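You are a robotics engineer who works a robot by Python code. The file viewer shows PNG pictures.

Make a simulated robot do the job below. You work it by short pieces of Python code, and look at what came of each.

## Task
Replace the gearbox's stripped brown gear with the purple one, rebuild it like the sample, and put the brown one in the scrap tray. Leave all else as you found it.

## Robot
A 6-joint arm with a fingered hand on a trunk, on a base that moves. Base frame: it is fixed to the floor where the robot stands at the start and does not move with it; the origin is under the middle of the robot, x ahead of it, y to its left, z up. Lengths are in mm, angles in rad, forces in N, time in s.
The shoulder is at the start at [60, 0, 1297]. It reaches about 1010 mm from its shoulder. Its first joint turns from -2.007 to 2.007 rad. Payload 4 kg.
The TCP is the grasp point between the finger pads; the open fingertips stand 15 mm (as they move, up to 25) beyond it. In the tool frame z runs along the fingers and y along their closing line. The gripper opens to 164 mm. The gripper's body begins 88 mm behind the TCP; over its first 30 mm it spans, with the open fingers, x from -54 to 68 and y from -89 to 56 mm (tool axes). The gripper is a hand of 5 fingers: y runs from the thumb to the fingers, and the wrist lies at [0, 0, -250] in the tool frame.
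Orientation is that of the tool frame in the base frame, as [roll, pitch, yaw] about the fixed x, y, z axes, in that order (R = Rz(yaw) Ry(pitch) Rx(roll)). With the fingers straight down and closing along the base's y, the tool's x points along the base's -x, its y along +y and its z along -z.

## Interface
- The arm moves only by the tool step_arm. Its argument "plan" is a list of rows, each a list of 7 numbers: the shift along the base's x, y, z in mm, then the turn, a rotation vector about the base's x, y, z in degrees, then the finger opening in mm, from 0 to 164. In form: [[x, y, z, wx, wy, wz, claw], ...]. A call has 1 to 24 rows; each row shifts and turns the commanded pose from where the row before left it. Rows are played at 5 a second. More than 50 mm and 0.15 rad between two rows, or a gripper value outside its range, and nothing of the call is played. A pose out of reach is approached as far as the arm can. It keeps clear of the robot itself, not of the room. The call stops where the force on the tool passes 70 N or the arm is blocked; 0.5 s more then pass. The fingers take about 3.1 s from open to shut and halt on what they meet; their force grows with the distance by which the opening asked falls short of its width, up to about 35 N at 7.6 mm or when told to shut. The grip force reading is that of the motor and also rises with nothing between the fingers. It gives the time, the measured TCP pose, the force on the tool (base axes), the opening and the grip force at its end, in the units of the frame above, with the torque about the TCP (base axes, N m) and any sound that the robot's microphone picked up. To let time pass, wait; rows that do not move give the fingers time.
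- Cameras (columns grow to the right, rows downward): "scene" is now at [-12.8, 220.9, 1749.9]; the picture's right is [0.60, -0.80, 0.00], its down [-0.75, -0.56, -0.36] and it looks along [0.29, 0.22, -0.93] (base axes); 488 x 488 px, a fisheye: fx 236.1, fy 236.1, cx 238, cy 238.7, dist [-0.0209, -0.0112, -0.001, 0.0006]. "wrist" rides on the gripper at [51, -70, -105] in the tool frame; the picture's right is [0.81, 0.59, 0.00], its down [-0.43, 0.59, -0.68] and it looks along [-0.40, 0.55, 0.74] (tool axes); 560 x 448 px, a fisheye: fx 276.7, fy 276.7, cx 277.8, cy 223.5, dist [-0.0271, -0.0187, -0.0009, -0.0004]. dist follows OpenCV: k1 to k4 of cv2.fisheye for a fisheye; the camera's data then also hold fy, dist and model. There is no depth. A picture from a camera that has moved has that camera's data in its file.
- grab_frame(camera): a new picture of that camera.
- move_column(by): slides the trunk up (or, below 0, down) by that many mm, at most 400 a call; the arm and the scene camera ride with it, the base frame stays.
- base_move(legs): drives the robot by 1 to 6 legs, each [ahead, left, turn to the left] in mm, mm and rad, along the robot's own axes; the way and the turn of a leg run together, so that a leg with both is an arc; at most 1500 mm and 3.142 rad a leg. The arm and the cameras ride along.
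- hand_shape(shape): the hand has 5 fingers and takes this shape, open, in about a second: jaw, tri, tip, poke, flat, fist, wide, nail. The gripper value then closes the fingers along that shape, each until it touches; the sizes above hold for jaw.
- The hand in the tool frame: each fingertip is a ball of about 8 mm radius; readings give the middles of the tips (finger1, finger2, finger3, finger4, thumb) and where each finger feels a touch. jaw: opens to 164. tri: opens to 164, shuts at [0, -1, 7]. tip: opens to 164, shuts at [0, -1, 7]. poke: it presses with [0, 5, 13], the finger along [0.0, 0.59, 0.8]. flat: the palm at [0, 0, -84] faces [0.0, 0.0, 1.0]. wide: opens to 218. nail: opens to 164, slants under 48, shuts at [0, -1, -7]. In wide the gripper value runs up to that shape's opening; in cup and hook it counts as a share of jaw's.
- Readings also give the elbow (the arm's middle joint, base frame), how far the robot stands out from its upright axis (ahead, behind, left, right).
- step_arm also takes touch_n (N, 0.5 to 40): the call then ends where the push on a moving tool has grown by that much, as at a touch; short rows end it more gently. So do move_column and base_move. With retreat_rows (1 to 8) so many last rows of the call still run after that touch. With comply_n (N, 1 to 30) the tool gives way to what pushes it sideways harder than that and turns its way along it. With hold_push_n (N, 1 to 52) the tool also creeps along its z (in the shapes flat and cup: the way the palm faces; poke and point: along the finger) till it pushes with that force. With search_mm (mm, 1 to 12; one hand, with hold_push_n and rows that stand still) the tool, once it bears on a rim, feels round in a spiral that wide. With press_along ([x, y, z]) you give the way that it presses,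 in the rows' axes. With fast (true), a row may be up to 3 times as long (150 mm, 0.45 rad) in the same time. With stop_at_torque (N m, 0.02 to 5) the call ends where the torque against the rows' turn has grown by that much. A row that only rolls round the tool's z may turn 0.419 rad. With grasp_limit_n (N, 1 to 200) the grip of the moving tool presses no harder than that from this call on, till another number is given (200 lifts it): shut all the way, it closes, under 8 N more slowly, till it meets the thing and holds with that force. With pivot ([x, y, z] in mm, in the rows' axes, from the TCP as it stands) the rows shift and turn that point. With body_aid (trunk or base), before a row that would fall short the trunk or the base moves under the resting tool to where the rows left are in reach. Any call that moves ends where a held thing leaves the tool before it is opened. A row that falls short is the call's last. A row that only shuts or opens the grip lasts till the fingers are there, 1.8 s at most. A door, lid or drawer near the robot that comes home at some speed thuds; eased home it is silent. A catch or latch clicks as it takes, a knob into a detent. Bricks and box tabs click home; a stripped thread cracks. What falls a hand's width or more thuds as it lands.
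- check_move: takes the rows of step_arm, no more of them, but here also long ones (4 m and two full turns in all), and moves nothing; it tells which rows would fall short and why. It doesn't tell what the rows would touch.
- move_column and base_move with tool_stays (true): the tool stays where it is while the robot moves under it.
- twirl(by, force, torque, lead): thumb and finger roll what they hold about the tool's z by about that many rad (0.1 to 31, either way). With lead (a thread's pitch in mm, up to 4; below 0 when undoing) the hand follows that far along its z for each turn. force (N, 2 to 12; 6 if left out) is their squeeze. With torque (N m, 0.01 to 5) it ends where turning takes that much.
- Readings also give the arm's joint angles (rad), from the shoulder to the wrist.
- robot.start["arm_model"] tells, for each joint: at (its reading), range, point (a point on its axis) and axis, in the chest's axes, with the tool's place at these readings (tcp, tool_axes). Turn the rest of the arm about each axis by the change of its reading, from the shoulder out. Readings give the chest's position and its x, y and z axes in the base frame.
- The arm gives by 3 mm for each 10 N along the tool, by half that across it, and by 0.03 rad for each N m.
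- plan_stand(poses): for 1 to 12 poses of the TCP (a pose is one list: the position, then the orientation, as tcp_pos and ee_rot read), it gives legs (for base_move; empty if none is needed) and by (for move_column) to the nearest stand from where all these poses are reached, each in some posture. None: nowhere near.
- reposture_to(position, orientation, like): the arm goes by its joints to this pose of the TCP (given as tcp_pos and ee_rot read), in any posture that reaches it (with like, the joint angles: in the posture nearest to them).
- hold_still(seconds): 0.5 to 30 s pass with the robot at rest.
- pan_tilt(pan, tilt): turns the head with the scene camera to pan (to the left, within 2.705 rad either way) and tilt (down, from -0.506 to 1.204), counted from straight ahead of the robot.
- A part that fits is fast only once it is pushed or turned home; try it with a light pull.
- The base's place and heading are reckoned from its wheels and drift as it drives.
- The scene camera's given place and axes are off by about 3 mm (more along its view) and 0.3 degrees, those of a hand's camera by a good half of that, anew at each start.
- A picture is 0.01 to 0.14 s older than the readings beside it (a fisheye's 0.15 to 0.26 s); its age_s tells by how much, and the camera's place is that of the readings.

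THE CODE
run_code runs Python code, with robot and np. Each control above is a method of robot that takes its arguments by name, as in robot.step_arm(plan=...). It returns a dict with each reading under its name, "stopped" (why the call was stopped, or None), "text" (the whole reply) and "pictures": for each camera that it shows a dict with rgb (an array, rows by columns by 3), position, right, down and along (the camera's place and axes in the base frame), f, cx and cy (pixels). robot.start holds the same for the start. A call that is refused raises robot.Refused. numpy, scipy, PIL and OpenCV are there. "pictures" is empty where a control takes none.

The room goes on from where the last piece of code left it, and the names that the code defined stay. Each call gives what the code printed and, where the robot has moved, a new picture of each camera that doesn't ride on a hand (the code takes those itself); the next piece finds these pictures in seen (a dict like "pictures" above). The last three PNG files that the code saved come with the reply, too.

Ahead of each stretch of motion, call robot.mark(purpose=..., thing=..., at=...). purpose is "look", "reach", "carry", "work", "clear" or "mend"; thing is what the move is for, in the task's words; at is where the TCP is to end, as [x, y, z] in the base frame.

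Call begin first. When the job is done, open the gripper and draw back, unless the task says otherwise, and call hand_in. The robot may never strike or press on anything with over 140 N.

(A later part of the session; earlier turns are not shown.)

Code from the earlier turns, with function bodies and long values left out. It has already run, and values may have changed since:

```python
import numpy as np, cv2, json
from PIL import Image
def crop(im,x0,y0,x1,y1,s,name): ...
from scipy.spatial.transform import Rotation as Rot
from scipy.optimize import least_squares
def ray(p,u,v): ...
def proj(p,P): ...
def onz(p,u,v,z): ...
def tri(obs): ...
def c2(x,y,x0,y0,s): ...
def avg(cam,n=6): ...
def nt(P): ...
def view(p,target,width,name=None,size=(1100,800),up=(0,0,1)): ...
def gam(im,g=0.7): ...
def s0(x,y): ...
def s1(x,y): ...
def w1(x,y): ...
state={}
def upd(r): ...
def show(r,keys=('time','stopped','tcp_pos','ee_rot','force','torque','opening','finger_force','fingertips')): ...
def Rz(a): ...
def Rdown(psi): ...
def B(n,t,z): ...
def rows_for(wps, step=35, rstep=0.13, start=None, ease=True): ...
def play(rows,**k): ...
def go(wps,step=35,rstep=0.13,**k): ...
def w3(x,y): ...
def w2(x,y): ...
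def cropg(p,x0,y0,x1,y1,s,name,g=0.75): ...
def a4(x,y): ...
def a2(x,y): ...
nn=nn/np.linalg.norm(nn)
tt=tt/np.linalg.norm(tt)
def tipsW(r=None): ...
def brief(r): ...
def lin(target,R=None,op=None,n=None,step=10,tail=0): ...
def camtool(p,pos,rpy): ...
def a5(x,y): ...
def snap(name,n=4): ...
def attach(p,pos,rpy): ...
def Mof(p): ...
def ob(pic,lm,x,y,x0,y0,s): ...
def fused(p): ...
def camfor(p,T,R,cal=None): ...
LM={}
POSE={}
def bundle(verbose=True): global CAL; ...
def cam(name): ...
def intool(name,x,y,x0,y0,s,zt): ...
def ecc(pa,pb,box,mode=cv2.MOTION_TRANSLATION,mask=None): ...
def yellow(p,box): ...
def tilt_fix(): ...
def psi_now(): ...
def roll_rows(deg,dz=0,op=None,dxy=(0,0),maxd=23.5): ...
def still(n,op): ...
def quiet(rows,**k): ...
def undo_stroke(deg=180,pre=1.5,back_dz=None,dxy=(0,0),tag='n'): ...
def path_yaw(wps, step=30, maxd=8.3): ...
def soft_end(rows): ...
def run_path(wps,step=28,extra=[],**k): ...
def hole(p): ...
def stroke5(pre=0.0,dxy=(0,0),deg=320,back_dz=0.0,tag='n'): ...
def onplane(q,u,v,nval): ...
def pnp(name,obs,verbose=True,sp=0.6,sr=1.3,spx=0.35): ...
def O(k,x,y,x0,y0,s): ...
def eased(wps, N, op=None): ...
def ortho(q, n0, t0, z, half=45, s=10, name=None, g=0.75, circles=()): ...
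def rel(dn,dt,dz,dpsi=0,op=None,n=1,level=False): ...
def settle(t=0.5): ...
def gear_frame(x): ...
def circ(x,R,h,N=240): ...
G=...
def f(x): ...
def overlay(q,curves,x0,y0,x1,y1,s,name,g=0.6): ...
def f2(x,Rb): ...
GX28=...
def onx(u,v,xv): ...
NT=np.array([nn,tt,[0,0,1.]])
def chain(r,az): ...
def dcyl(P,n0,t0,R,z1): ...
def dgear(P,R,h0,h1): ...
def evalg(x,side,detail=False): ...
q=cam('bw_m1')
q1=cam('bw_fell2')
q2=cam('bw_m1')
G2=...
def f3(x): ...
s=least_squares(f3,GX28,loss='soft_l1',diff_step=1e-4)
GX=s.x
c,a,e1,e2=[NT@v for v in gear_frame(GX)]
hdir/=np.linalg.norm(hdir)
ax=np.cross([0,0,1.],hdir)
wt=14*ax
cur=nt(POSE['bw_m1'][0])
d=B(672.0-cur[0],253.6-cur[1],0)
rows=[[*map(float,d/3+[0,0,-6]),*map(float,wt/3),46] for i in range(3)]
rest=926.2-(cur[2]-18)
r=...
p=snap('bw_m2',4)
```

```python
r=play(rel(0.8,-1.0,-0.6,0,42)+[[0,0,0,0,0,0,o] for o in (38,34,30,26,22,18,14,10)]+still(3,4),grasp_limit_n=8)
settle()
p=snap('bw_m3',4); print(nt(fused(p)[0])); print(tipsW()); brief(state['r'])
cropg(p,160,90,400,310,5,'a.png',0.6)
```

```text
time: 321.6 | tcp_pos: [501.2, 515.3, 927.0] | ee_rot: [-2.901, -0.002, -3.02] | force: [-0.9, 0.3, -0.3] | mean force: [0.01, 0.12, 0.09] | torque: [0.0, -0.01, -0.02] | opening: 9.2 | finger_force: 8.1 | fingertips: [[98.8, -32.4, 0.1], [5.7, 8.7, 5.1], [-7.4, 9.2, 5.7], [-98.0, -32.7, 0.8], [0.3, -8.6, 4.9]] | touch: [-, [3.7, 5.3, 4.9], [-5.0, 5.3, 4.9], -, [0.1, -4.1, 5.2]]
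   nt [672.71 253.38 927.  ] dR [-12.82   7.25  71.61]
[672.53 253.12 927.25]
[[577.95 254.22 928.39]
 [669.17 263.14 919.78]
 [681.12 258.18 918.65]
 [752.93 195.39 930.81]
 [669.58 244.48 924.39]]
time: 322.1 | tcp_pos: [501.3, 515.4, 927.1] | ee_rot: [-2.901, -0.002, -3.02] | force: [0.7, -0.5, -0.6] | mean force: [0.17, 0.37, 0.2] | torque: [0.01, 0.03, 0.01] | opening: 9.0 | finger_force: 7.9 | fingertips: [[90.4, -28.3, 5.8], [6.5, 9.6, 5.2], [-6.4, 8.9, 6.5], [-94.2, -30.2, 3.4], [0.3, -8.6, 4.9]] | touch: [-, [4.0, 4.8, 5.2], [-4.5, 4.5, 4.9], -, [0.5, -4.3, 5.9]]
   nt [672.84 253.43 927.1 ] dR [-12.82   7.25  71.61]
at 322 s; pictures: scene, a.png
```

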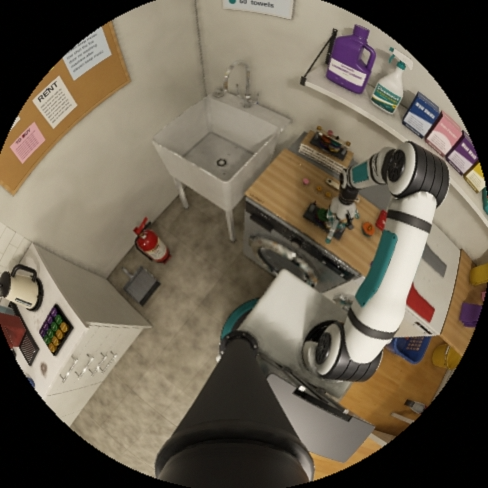

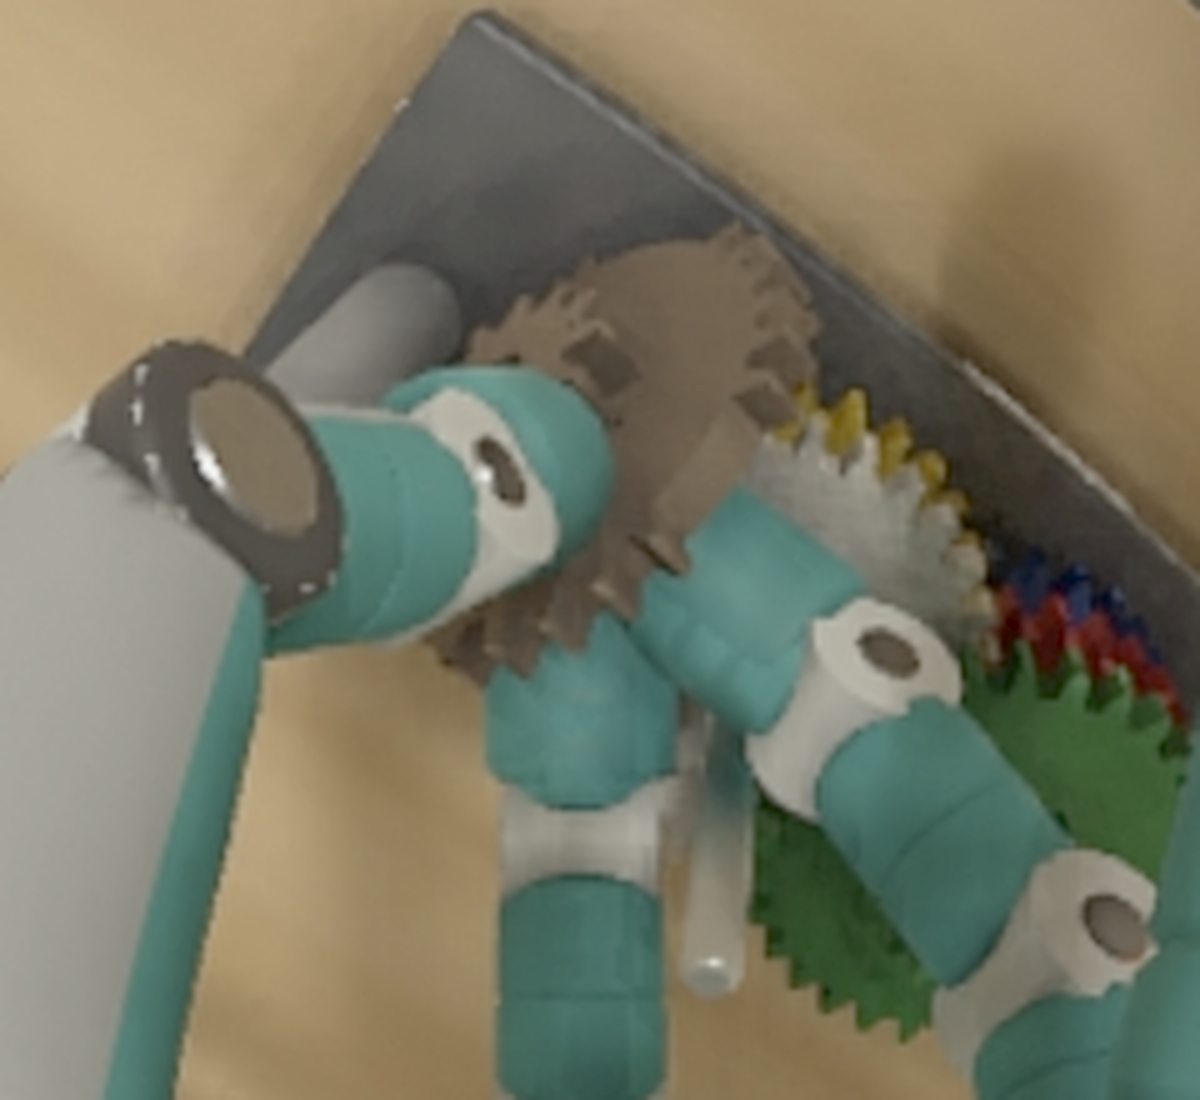

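```python
r=play(rel(0,0.5,4,0,2,2)+rel(0,2,32,0,2,7),touch_n=4,grasp_limit_n=11)
settle()
p=snap('bw_m4',3); print(nt(fused(p)[0])); cropg(p,160,90,400,310,4,'a.png',0.6)
```

```text
time: 324.3 | tcp_pos: [499.2, 516.9, 963.1] | ee_rot: [-2.901, -0.002, -3.02] | force: [0.1, -0.1, 0.6] | torque: [-0.01, 0.02, -0.01] | opening: 9.0 | finger_force: 11.5 | fingertips: [[88.8, -29.2, 4.7], [6.7, 7.1, 5.1], [-6.1, 8.5, 5.8], [-88.8, -29.4, 4.9], [0.3, -8.6, 4.9]] | touch: [-, [3.4, 4.9, 5.3], [-4.6, 4.4, 4.8], -, [-0.9, -4.5, 6.0]]
   nt [671.58 255.68 963.1 ] dR [-12.82   7.25  71.61]
[671.76 255.37 962.1 ]
at 325 s; pictures: scene, a.png
```

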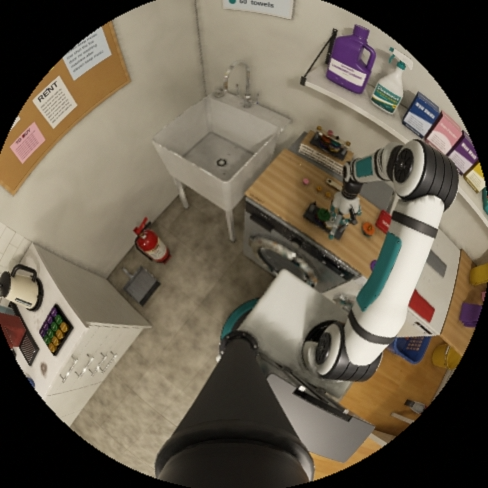

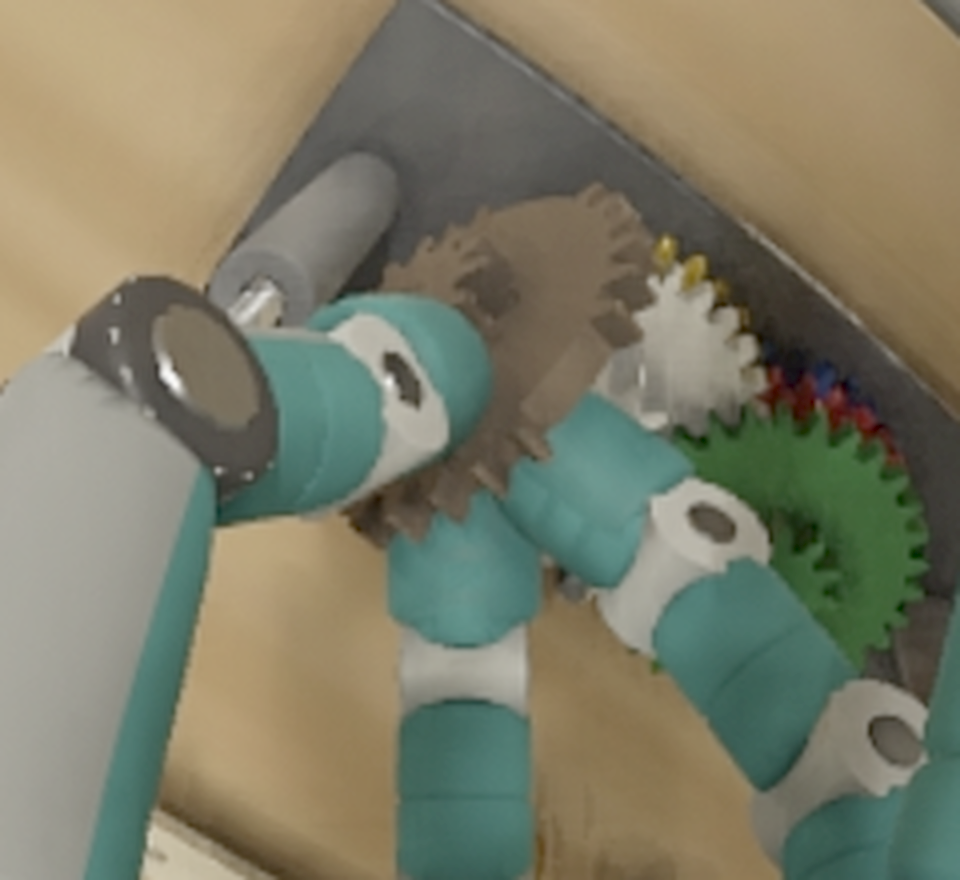

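```python
robot.mark(purpose="carry",thing="stripped brown gear",at=[round(x) for x in B(880,21,910)])
def lean(deg,psi): return Rot.from_rotvec(np.radians(deg)*np.cross([0,0,1.],tt)).as_matrix()@Rdown(psi)
Rt=lean(40,25.15); print(nt(Rt[:,2]),nt(Rt[:,1]))
rows=rows_for([(state['pos']+[0,0,35],state['R']),(B(685,250,1028),state['R']),(B(810,110,1015),lean(30,20)),(B(875,26,965),Rt),(B(880,21,925),Rt)],step=26)
rows=soft_end(rows); print(len(rows))
ck=robot.check_move(plan=rows+[[0,0,-20,0,0,0,2]])['text']; print(ck)
if 'every row is in reach' in ck:
    r=play(rows); settle()
    p=snap('bw_tray',3); print(nt(fused(p)[0])); print(tipsW()); crop(p['rgb'],0,0,560,448,2,'a.png')
```

```text
[-0.   -0.64 -0.77] [ 0.    0.77 -0.64]
17
every row is in reach
fingertips at the last pose, as now bent (base frame): [[718.0, 332.0, 919.0], [781.0, 393.0, 895.0], [792.0, 399.0, 895.0], [879.0, 408.0, 919.0], [792.0, 384.0, 906.0]]
time: 328.5 | tcp_pos: [786.4, 393.1, 924.0] | ee_rot: [-2.445, -0.001, -2.699] | force: [0.2, 0.2, -0.6] | torque: [0.01, 0.0, 0.0] | opening: 9.0 | finger_force: 11.0 | fingertips: [[88.8, -29.2, 4.7], [6.1, 8.0, 6.1], [-5.3, 9.5, 5.7], [-88.8, -29.4, 4.9], [0.3, -8.6, 4.9]] | touch: [-, [2.6, 4.9, 5.9], -, -, [0.0, -2.6, 4.8]]
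   nt [878.91  21.54 924.  ] dR [-41.57  15.05  86.37]
[879.1   21.86 924.21]
[[790.18  -4.07 939.04]
 [872.83  23.97 914.37]
 [884.22  25.43 913.75]
 [967.78  -3.54 939.55]
 [878.65  12.02 925.95]]
at 329 s; pictures: scene, a.png
```

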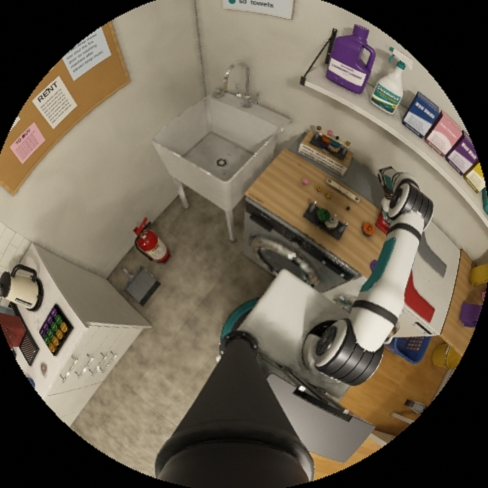

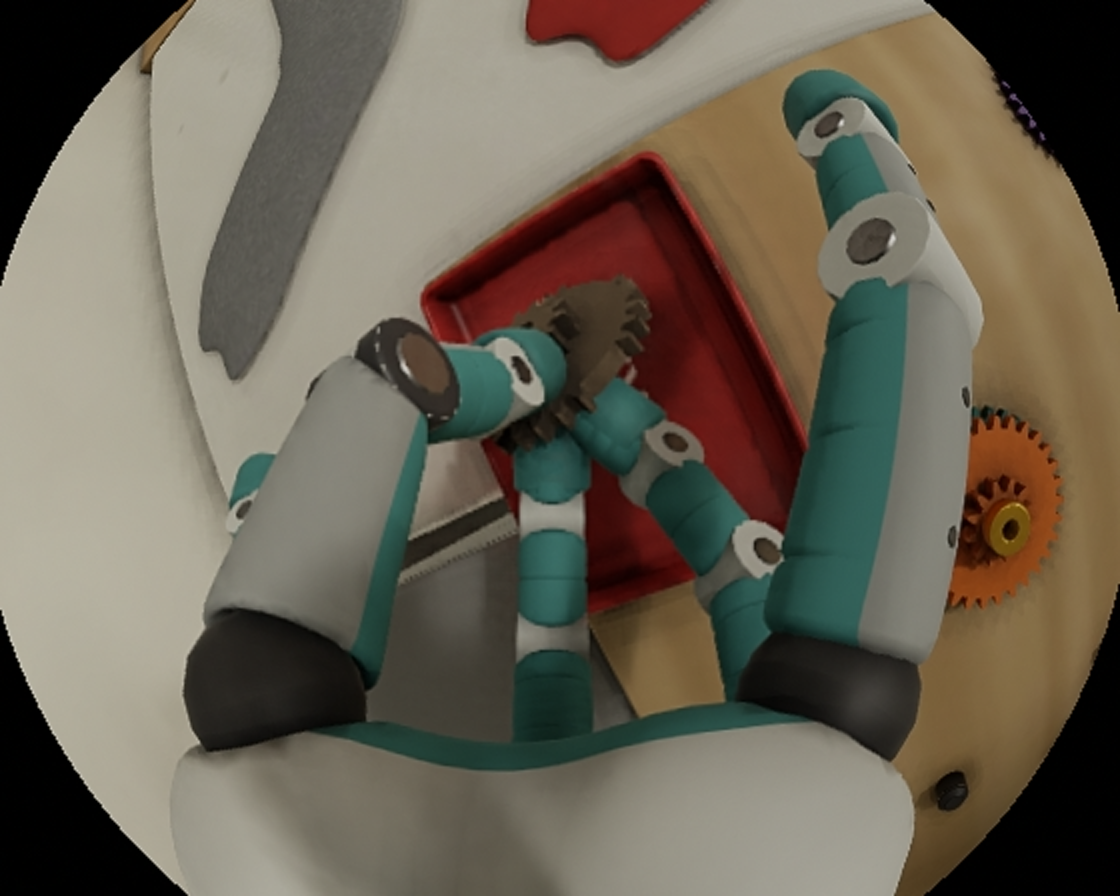

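```python
r=play(rel(0,0,-8,0,2,2)+[[0,0,-1.6,0,0,0,2]]*8,touch_n=1.6)
print(nt(state['pos']))
robot.mark(purpose="clear",thing="stripped brown gear",at=[round(x) for x in B(875,60,925)])
r=play([[0,0,0,0,0,0,10],[0,0,0,0,0,0,16]]+rel(0,3,-2,0,22)+rel(0,8,-3,0,28)+rel(0,18,-2,0,32,3)+rel(0,10,8,0,36)+rel(-3,6,20,0,44))
settle()
p=snap('bw_done',3); crop(p['rgb'],0,0,560,448,2,'a.png')
```

```text
time: 331.7 | tcp_pos: [787.2, 394.5, 905.4] | ee_rot: [-2.446, 0.003, -2.698] | force: [-0.2, -1.1, 0.2] | torque: [-0.05, -0.02, 0.02] | opening: 8.7 | finger_force: 11.4 | fingertips: [[88.8, -29.2, 4.7], [6.1, 8.0, 6.1], [-6.6, 8.4, 5.6], [-88.8, -29.4, 4.9], [0.3, -8.6, 4.9]] | touch: [-, [3.0, 5.6, 5.0], [-4.1, 6.0, 5.1], -, [-0.6, -4.0, 6.3]] | stopped in row 10: the force on the tool changed by as much as was asked; the commanded pose now lies on the row's line, as far along as the tool got
   nt [880.23  22.47 905.4 ] dR [-41.59  14.77  86.36]
[880.23  22.47 905.4 ]
time: 334.4 | tcp_pos: [766.3, 434.5, 924.9] | ee_rot: [-2.448, 0.001, -2.696] | force: [-0.7, -0.3, 0.9] | torque: [0.0, -0.02, -0.01] | opening: 44.8 | finger_force: 0.0 | fingertips: [[112.7, -37.2, -10.8], [17.6, 24.1, 6.3], [-18.1, 25.3, 6.9], [-113.3, -36.9, -10.7], [0.1, -29.9, 6.0]]
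   nt [878.32  67.56 924.9 ] dR [-41.46  14.81  86.53]
at 335 s; pictures: scene, a.png
```

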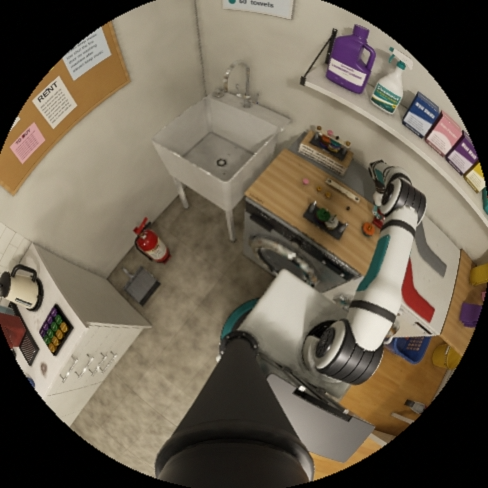

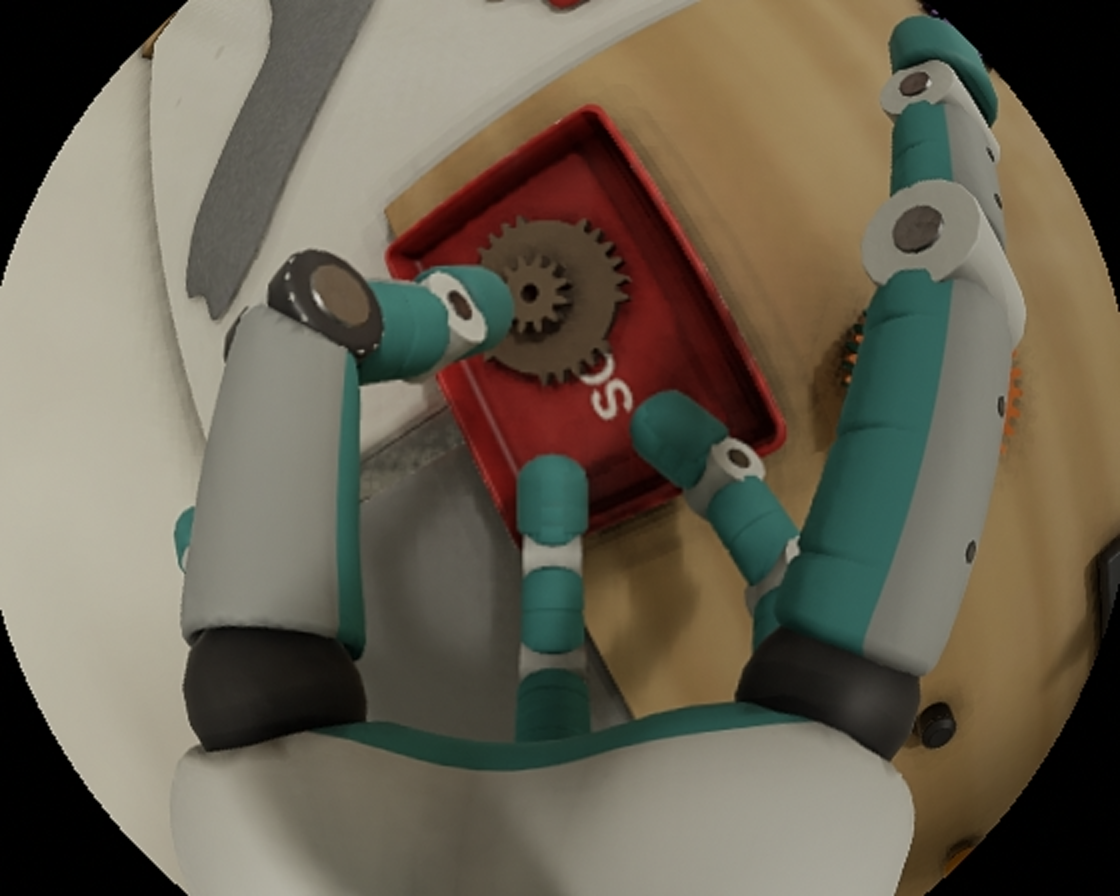

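```python
robot.mark(purpose="reach",thing="purple gear",at=[round(x) for x in B(645,-7,877)])
rows=rows_for([(B(850,60,970),lean(28,10),60),(B(730,15,965),lean(6,-40),76),(B(650,-5,935),Rdown(-66),80),(B(645,-7,908),Rdown(-67),80)],step=32,rstep=0.14)
rows=soft_end(rows); print(len(rows))
r=play(rows); settle()
p=snap('pu_above',6); print(nt(fused(p)[0])); print(tipsW())
def teeth_overlay(im,half,s,cn,ct,n0,t0,R0_,R1_,N,ph,col=(255,255,255)):
    # ph: angle of a tooth, CCW from +t
    for k in range(N):
        an=np.radians(ph+k*360/N); u=np.array([-np.sin(an),np.cos(an)])
        pts=[(int(round(((t0-(ct+R*u[1])+half)*s-0.5)*16)),int(round(((n0-(cn+R*u[0])+half)*s-0.5)*16))) for R in (R0_,R1_)]
        cv2.line(im,pts[0],pts[1],col,1,cv2.LINE_AA,4)
    return im
def ring(q,cn,ct,z,R,M=1440):
    an=np.linspace(0,2*np.pi,M,endpoint=False)
    P=B(cn,ct,z)+R*(-np.sin(an)[:,None]*nn+np.cos(an)[:,None]*tt)
    m=proj(q,P).astype(np.float32)
    return an,cv2.remap(q['rgb'].astype(np.float32),m[None,:,0],m[None,:,1],cv2.INTER_CUBIC)[0]
q=cam('pu_above')
PU=nt(onz(q,280,180,875.8))
crop(p['rgb'],140,40,460,300,3,'a.png')
im=ortho(q,645.2,-6.7,868.3,40,10,circles=[(645.2,-6.7,31.7)]); im2=ortho(q,645.2,-6.7,875.7,40,10,circles=[(645.2,-6.7,13.7),(645.2,-6.7,3)])
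Image.fromarray(np.hstack([im,im2])).save('b.png')
pnp('bw_fell2',[O('shR',826,796,160,80,7),O('studR',348,1160,160,80,7),O('baseFR',150,528,160,80,7),O('baseBR',608,897,160,80,7),O('capP',1183,1145,160,80,7)])
SL=nt(LM['shL']); SR=nt(LM['shR'])
im=ortho(cam('bw_fell2'),SL[0],SL[1],915.4,20,20,g=0.55,circles=[(SL[0],SL[1],13.7),(SL[0],SL[1],3)]); Image.fromarray(im).save('c.png')
```

```text
17
time: 338.8 | tcp_pos: [585.4, 265.5, 908.2] | ee_rot: [-3.14, -0.008, 1.973] | force: [-0.2, -0.7, -0.5] | torque: [0.01, 0.0, 0.01] | opening: 79.6 | finger_force: 0.1 | fingertips: [[112.7, -37.2, -10.8], [27.8, 38.8, 6.7], [-27.8, 38.2, 6.7], [-113.3, -36.9, -10.7], [0.2, -47.4, 6.0]]
   nt [642.74  -8.52 908.2 ] dR [ 0.38  0.27 -1.96]
[642.59  -9.18 909.09]
[[ 609.88  105.22  920.26]
 [ 682.77   17.8   901.96]
 [ 680.18  -37.74  901.52]
 [ 602.09 -120.63  918.35]
 [ 595.64   -6.7   902.58]]
bw_fell2 tcp [680.17 279.99 967.25] corr [-0.04  0.34  0.17  1.16  0.21  0.18] res [ 0.1  0.4 -0.6 -0.1  0.5  0.1 -0.3 -0.6  0.7  0. ]
at 339 s; pictures: scene, a.png, b.png, c.png
```

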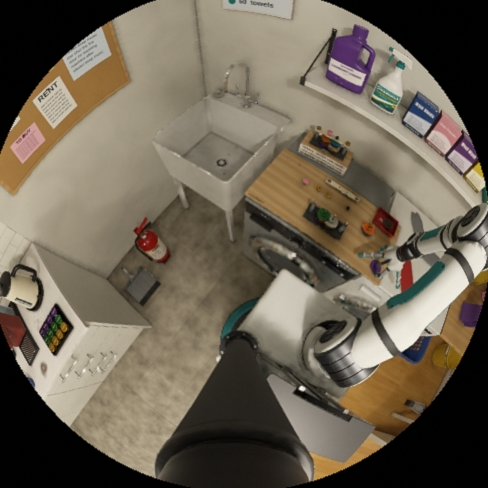

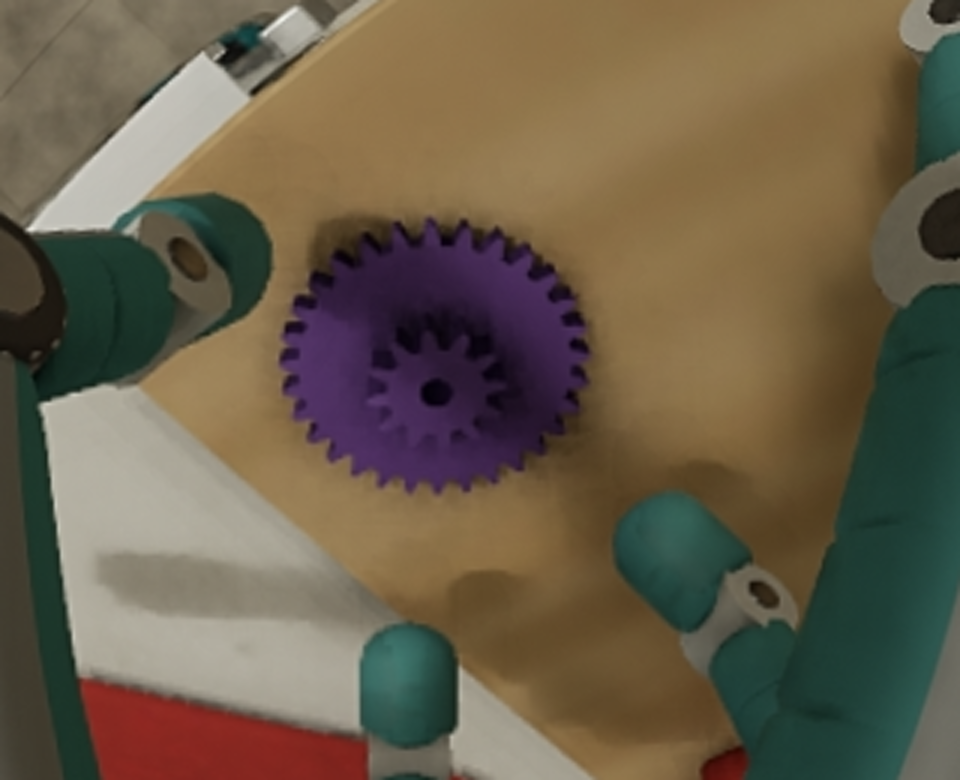

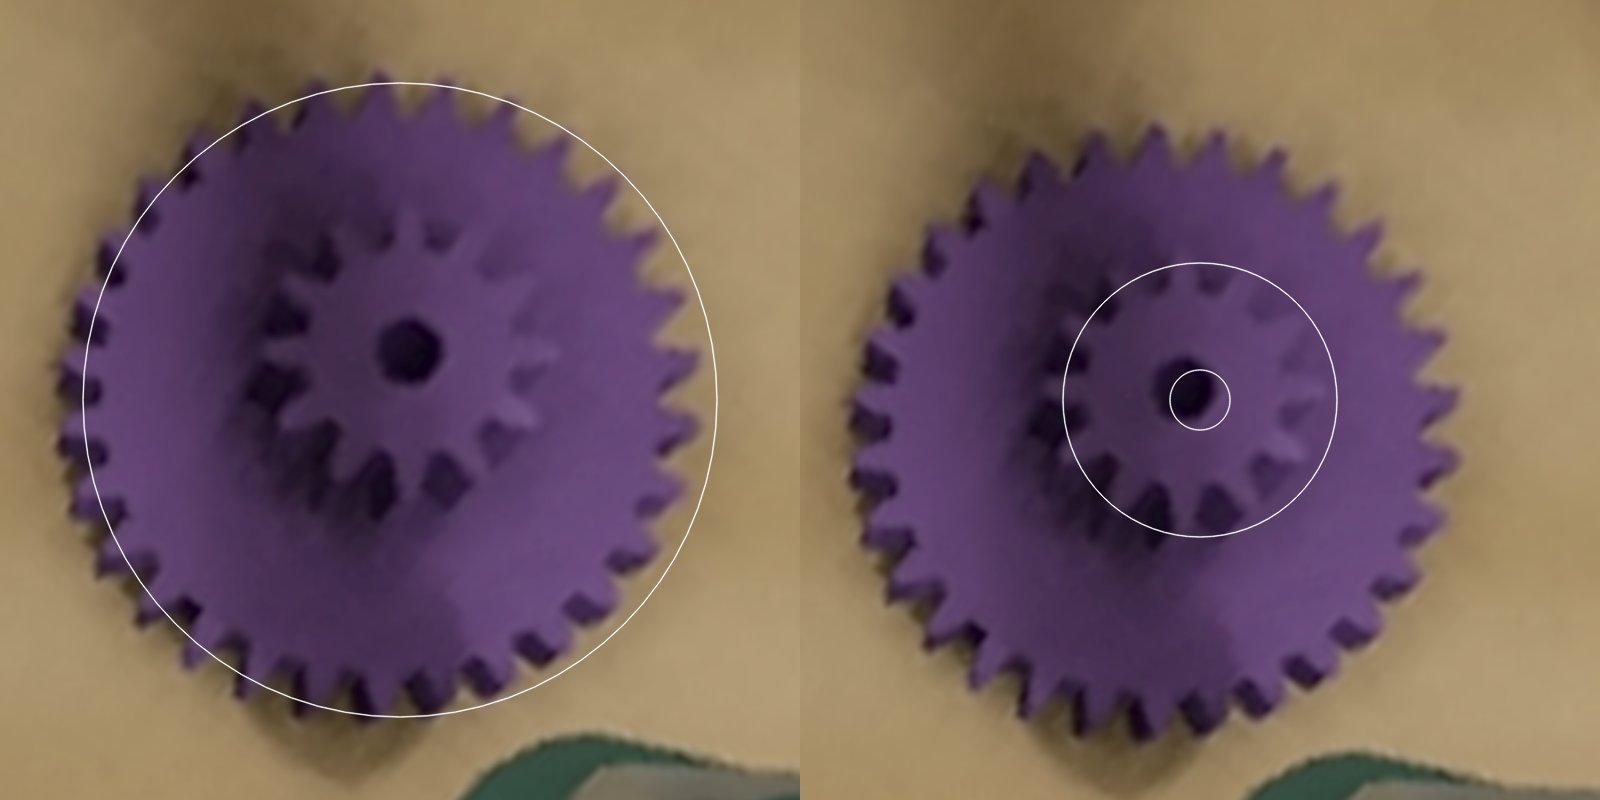

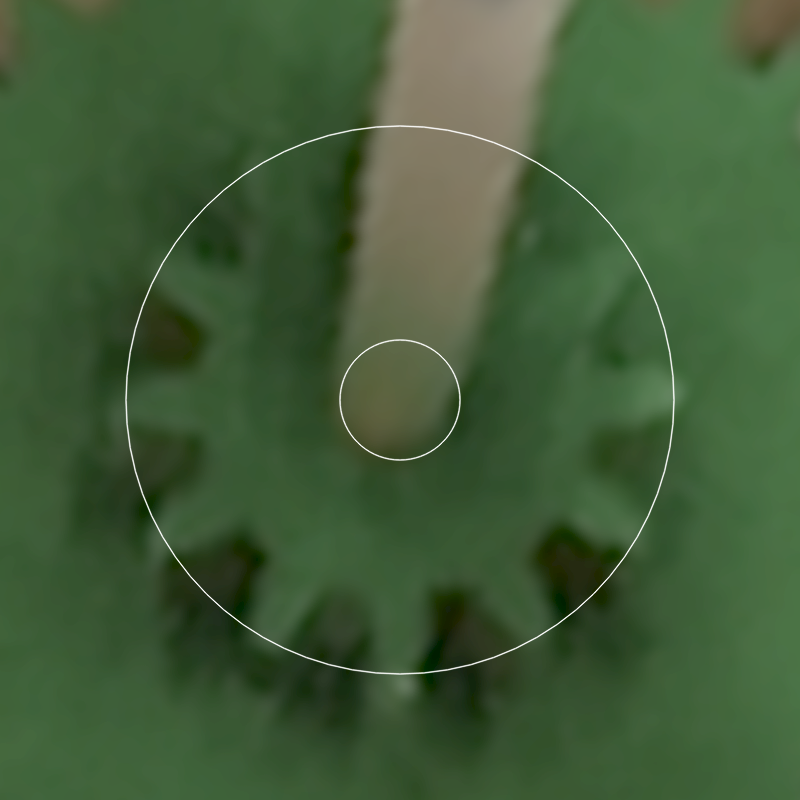

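```python
r=play(rel(2.3,3.0,-20,0,76,2,level=True)+rel(0,0,-6,0,73))
r=play([[0,0,-1.2,0,0,0,73]]*9,touch_n=2.2)
settle()
p=snap('pu_pre',4); print(nt(fused(p)[0])); print(tipsW())
q=cam('pu_pre'); T=nt(fused(p)[0])
im=ortho(q,T[0],T[1],868.3,40,10,circles=[(T[0]+0.6,T[1]+0.5,31.7)]); im2=ortho(q,T[0],T[1],875.7,40,10,circles=[(T[0]+0.6,T[1]+0.5,13.7),(T[0]+0.6,T[1]+0.5,3)])
Image.fromarray(np.hstack([im,im2])).save('b.png')
cropg(p,140,40,460,300,4,'a.png')
```

```text
time: 340.7 | tcp_pos: [585.6, 269.5, 884.6] | ee_rot: [3.14, 0.0, 1.974] | force: [0.5, -0.2, 0.3] | torque: [0.0, -0.02, -0.01] | opening: 71.8 | finger_force: 0.1 | fingertips: [[110.5, -34.8, -8.0], [25.7, 36.8, 7.0], [-26.5, 35.5, 7.2], [-112.8, -35.9, -10.7], [-0.6, -43.9, 6.7]]
   nt [644.62  -4.98 884.6 ] dR [ 0.04 -0.08 -1.9 ]
time: 342.4 | tcp_pos: [587.0, 269.9, 878.3] | ee_rot: [3.14, 0.0, 1.974] | force: [-0.4, -0.3, -0.3] | torque: [-0.01, 0.02, 0.0] | opening: 72.3 | finger_force: 0.0 | fingertips: [[110.5, -34.8, -8.0], [25.7, 36.8, 7.0], [-26.5, 35.5, 7.2], [-112.8, -35.9, -10.7], [-0.6, -43.9, 6.7]] | stopped in row 6: the force on the tool changed by as much as was asked; the commanded pose now lies on the row's line, as far along as the tool got
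   nt [646.06  -5.22 878.3 ] dR [ 0.04 -0.08 -1.9 ]
[645.37  -4.8  878.11]
[[ 615.27  106.55  886.34]
 [ 683.81   19.24  871.46]
 [ 680.64  -32.88  871.26]
 [ 606.16 -116.57  889.04]
 [ 602.22   -4.15  871.63]]
at 343 s; pictures: scene, b.png, a.png
```

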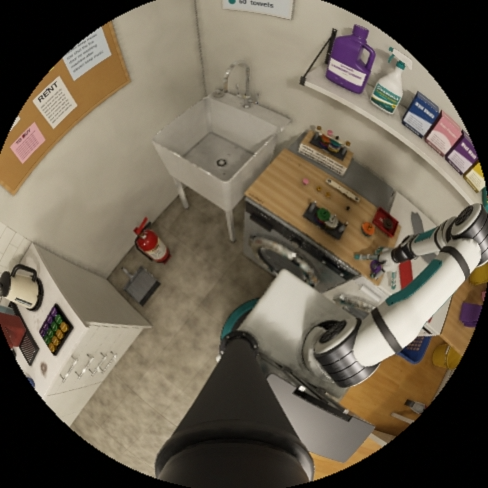

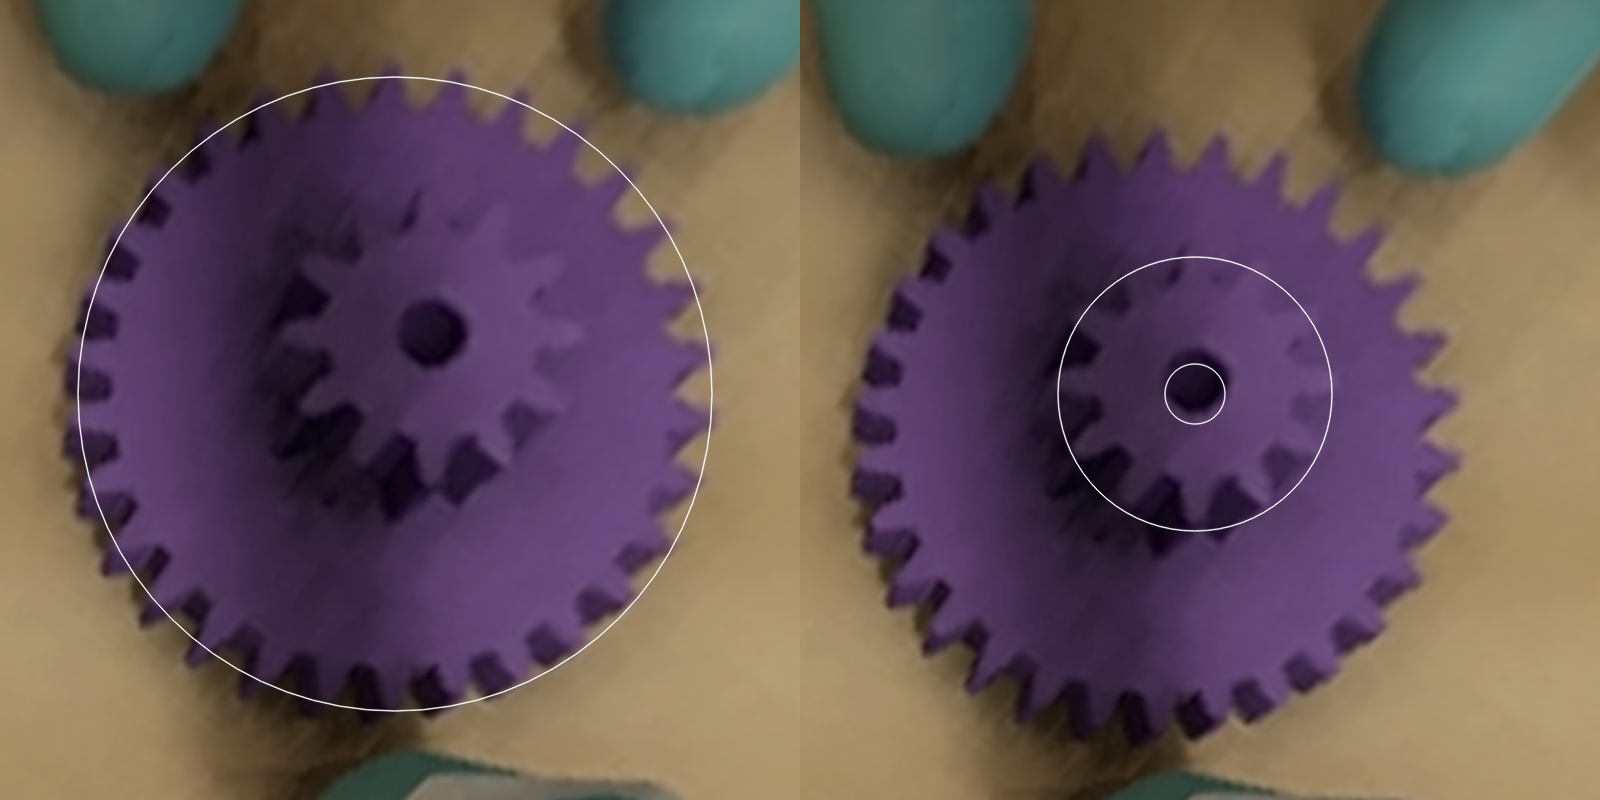

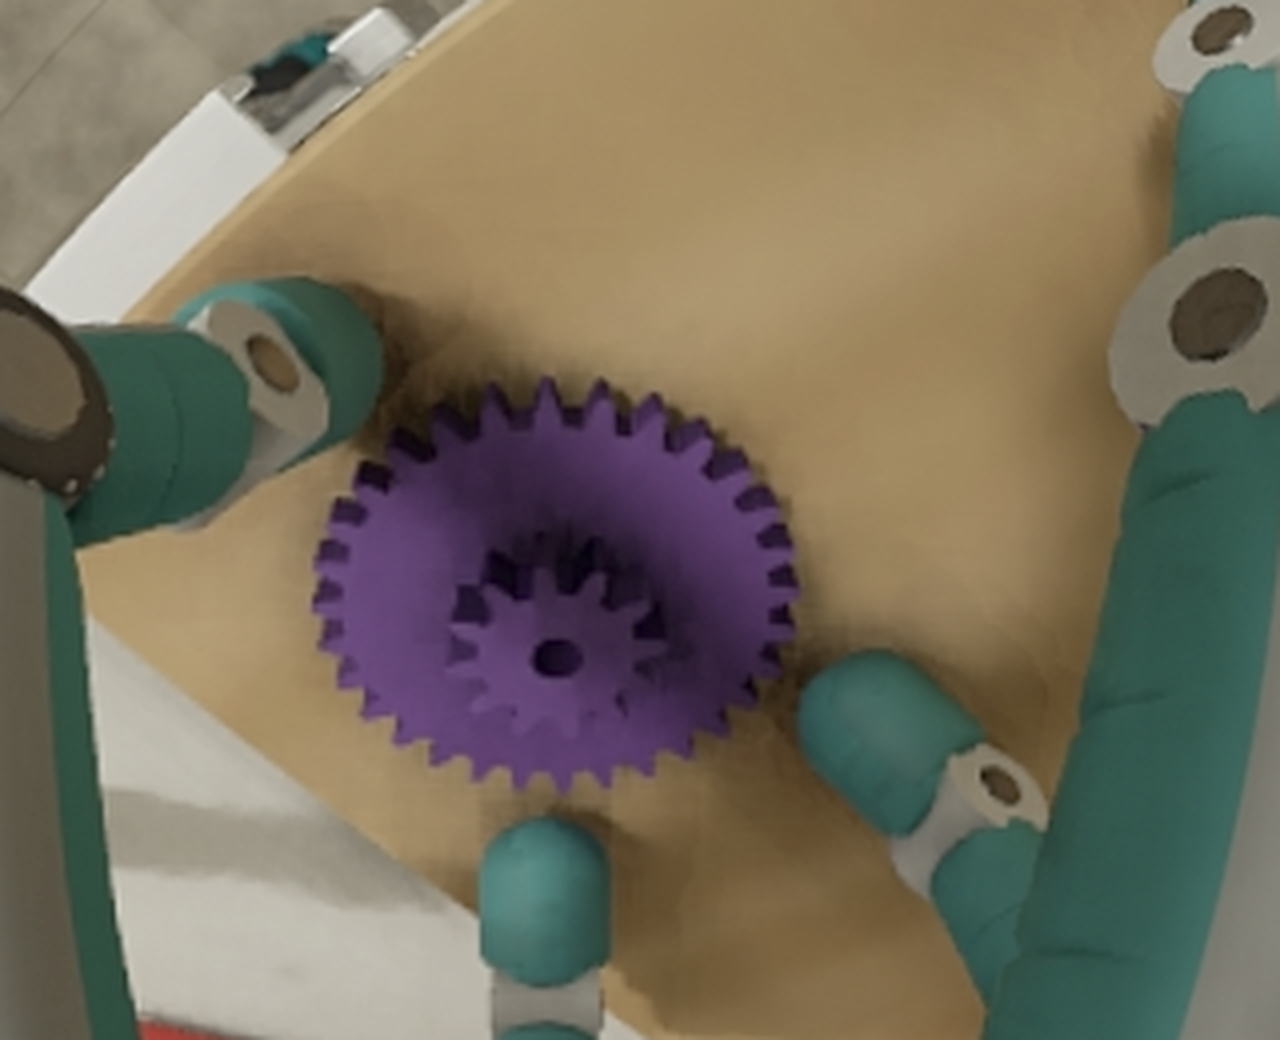

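```python
robot.mark(purpose="reach",thing="purple gear",at=[587,270,876])
r=play(rel(0.5,0.1,0,0,68)+still(2,68)+[[0,0,0,0,0,0,62]]+still(5,46),hold_push_n=4,grasp_limit_n=9)
p=snap('pu_grip',4); print(nt(fused(p)[0])); print(tipsW())
cropg(p,140,40,460,300,4,'a.png')
```

```text
time: 345.7 | tcp_pos: [587.9, 269.9, 877.0] | ee_rot: [3.14, 0.0, 1.974] | force: [-1.0, 1.1, 4.3] | mean force: [-0.42, 0.46, 3.72] | torque: [-0.01, 0.04, -0.01] | opening: 56.9 | finger_force: 5.2 | fingertips: [[99.9, -32.3, -0.9], [21.5, 27.7, 5.8], [-21.2, 27.8, 6.5], [-99.7, -30.6, -1.0], [0.3, -32.8, 5.2]] | touch: [-, [17.4, 25.0, 9.5], [-16.8, 24.6, 8.6], -, [-1.3, -27.7, 9.1]]
   nt [646.87  -5.6  877.  ] dR [ 0.04 -0.08 -1.9 ]
[646.35  -5.12 876.52]
[[ 618.17   95.39  877.85]
 [ 675.33   14.89  871.24]
 [ 673.9   -27.78  870.54]
 [ 612.72 -104.14  877.95]
 [ 614.11   -4.12  871.75]]
at 346 s; pictures: scene, a.png
```

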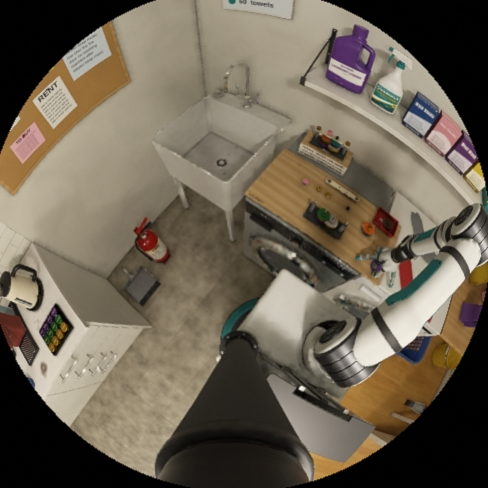

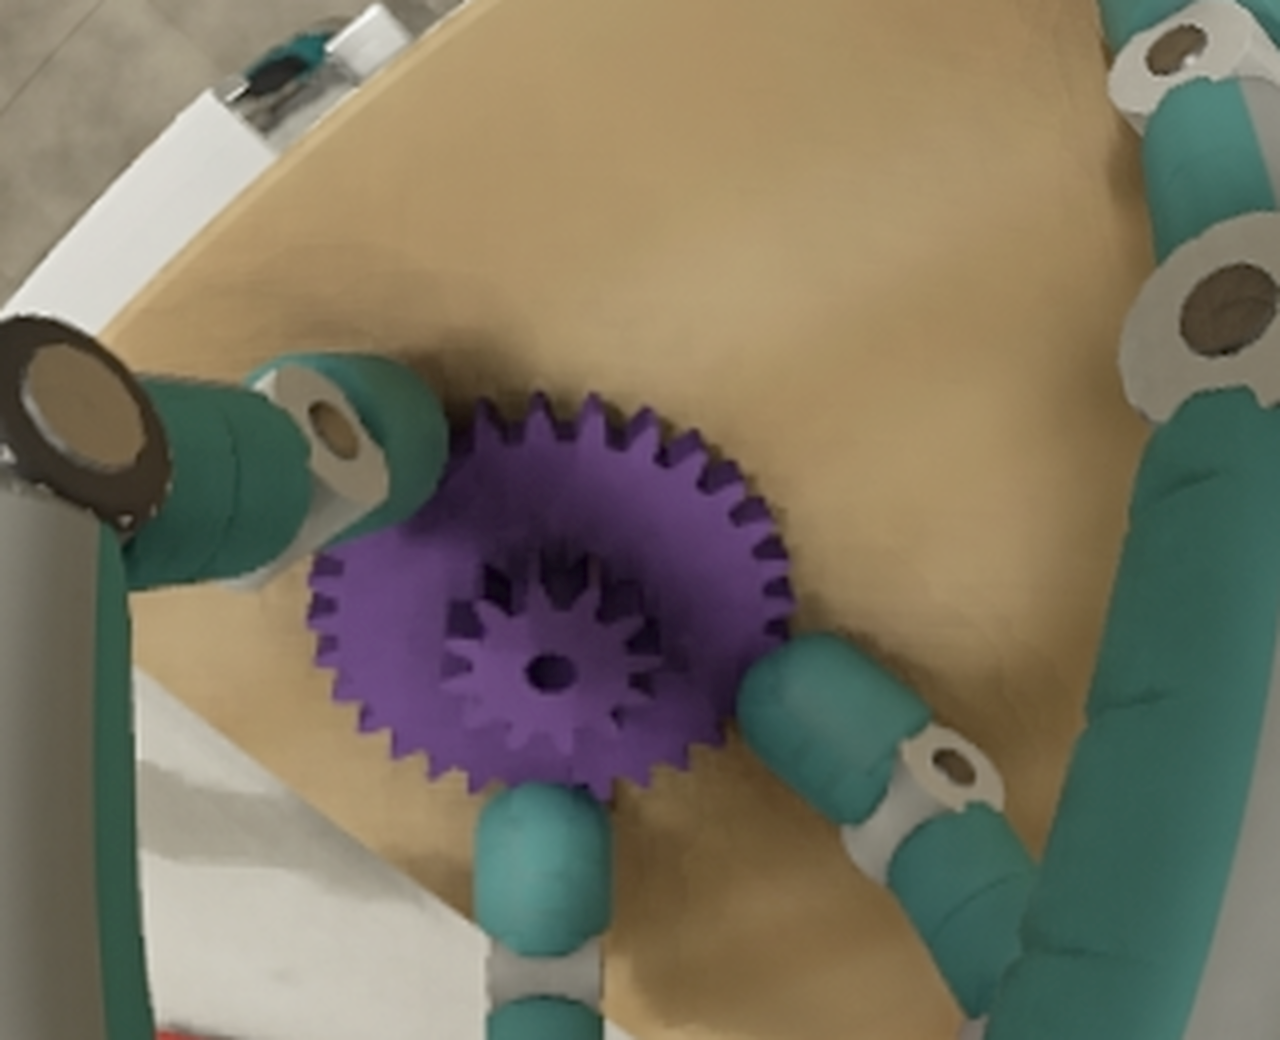

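```python
robot.mark(purpose="carry",thing="purple gear",at=[round(x) for x in B(681.5,279.6,923)])
r=play(still(2,46)+[[0,0,1.5,0,0,0,46]]*2+[[0,0,2.5,0,0,0,46]]*2+still(2,46))
settle(0.8); brief(state['r'])
p=snap('pu_lift',4); print(nt(fused(p)[0]))
cropg(p,140,40,460,300,4,'a.png')
```

```text
time: 347.6 | tcp_pos: [587.5, 270.9, 882.2] | ee_rot: [3.14, 0.0, 1.974] | force: [0.1, -1.0, -0.4] | mean force: [0.54, -0.1, -0.06] | torque: [-0.02, 0.06, 0.01] | opening: 46.4 | finger_force: 8.4 | fingertips: [[110.6, -35.9, -9.3], [17.7, 23.9, 6.6], [-18.3, 23.8, 6.0], [-109.4, -36.5, -8.2], [0.2, -29.0, 5.9]] | touch: [-, [14.4, 23.7, 14.3], [-15.1, 25.5, 15.2], -, [-2.0, -30.2, 13.7]] | stopped in row 8: the held thing left the tool; the commanded pose is now the measured one
   nt [646.93  -4.52 882.2 ] dR [ 0.04 -0.08 -1.9 ]
time: 348.4 | tcp_pos: [587.6, 270.9, 882.4] | ee_rot: [3.14, 0.0, 1.974] | force: [-0.8, -0.5, 1.2] | mean force: [-0.19, -0.09, 0.47] | torque: [-0.01, -0.02, 0.0] | opening: 44.4 | finger_force: 1.0 | fingertips: [[100.4, -33.2, -1.2], [17.1, 24.2, 6.0], [-18.3, 23.8, 6.0], [-99.9, -32.8, -1.9], [0.2, -29.0, 5.9]] | touch: [-, [15.0, 23.8, 14.8], [-14.2, 24.7, 14.9], -, [-2.0, -30.0, 15.6]]
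   nt [647.02  -4.57 882.4 ] dR [ 0.04 -0.08 -1.9 ]
[646.22  -4.92 882.24]
at 348 s; pictures: scene, a.png
```

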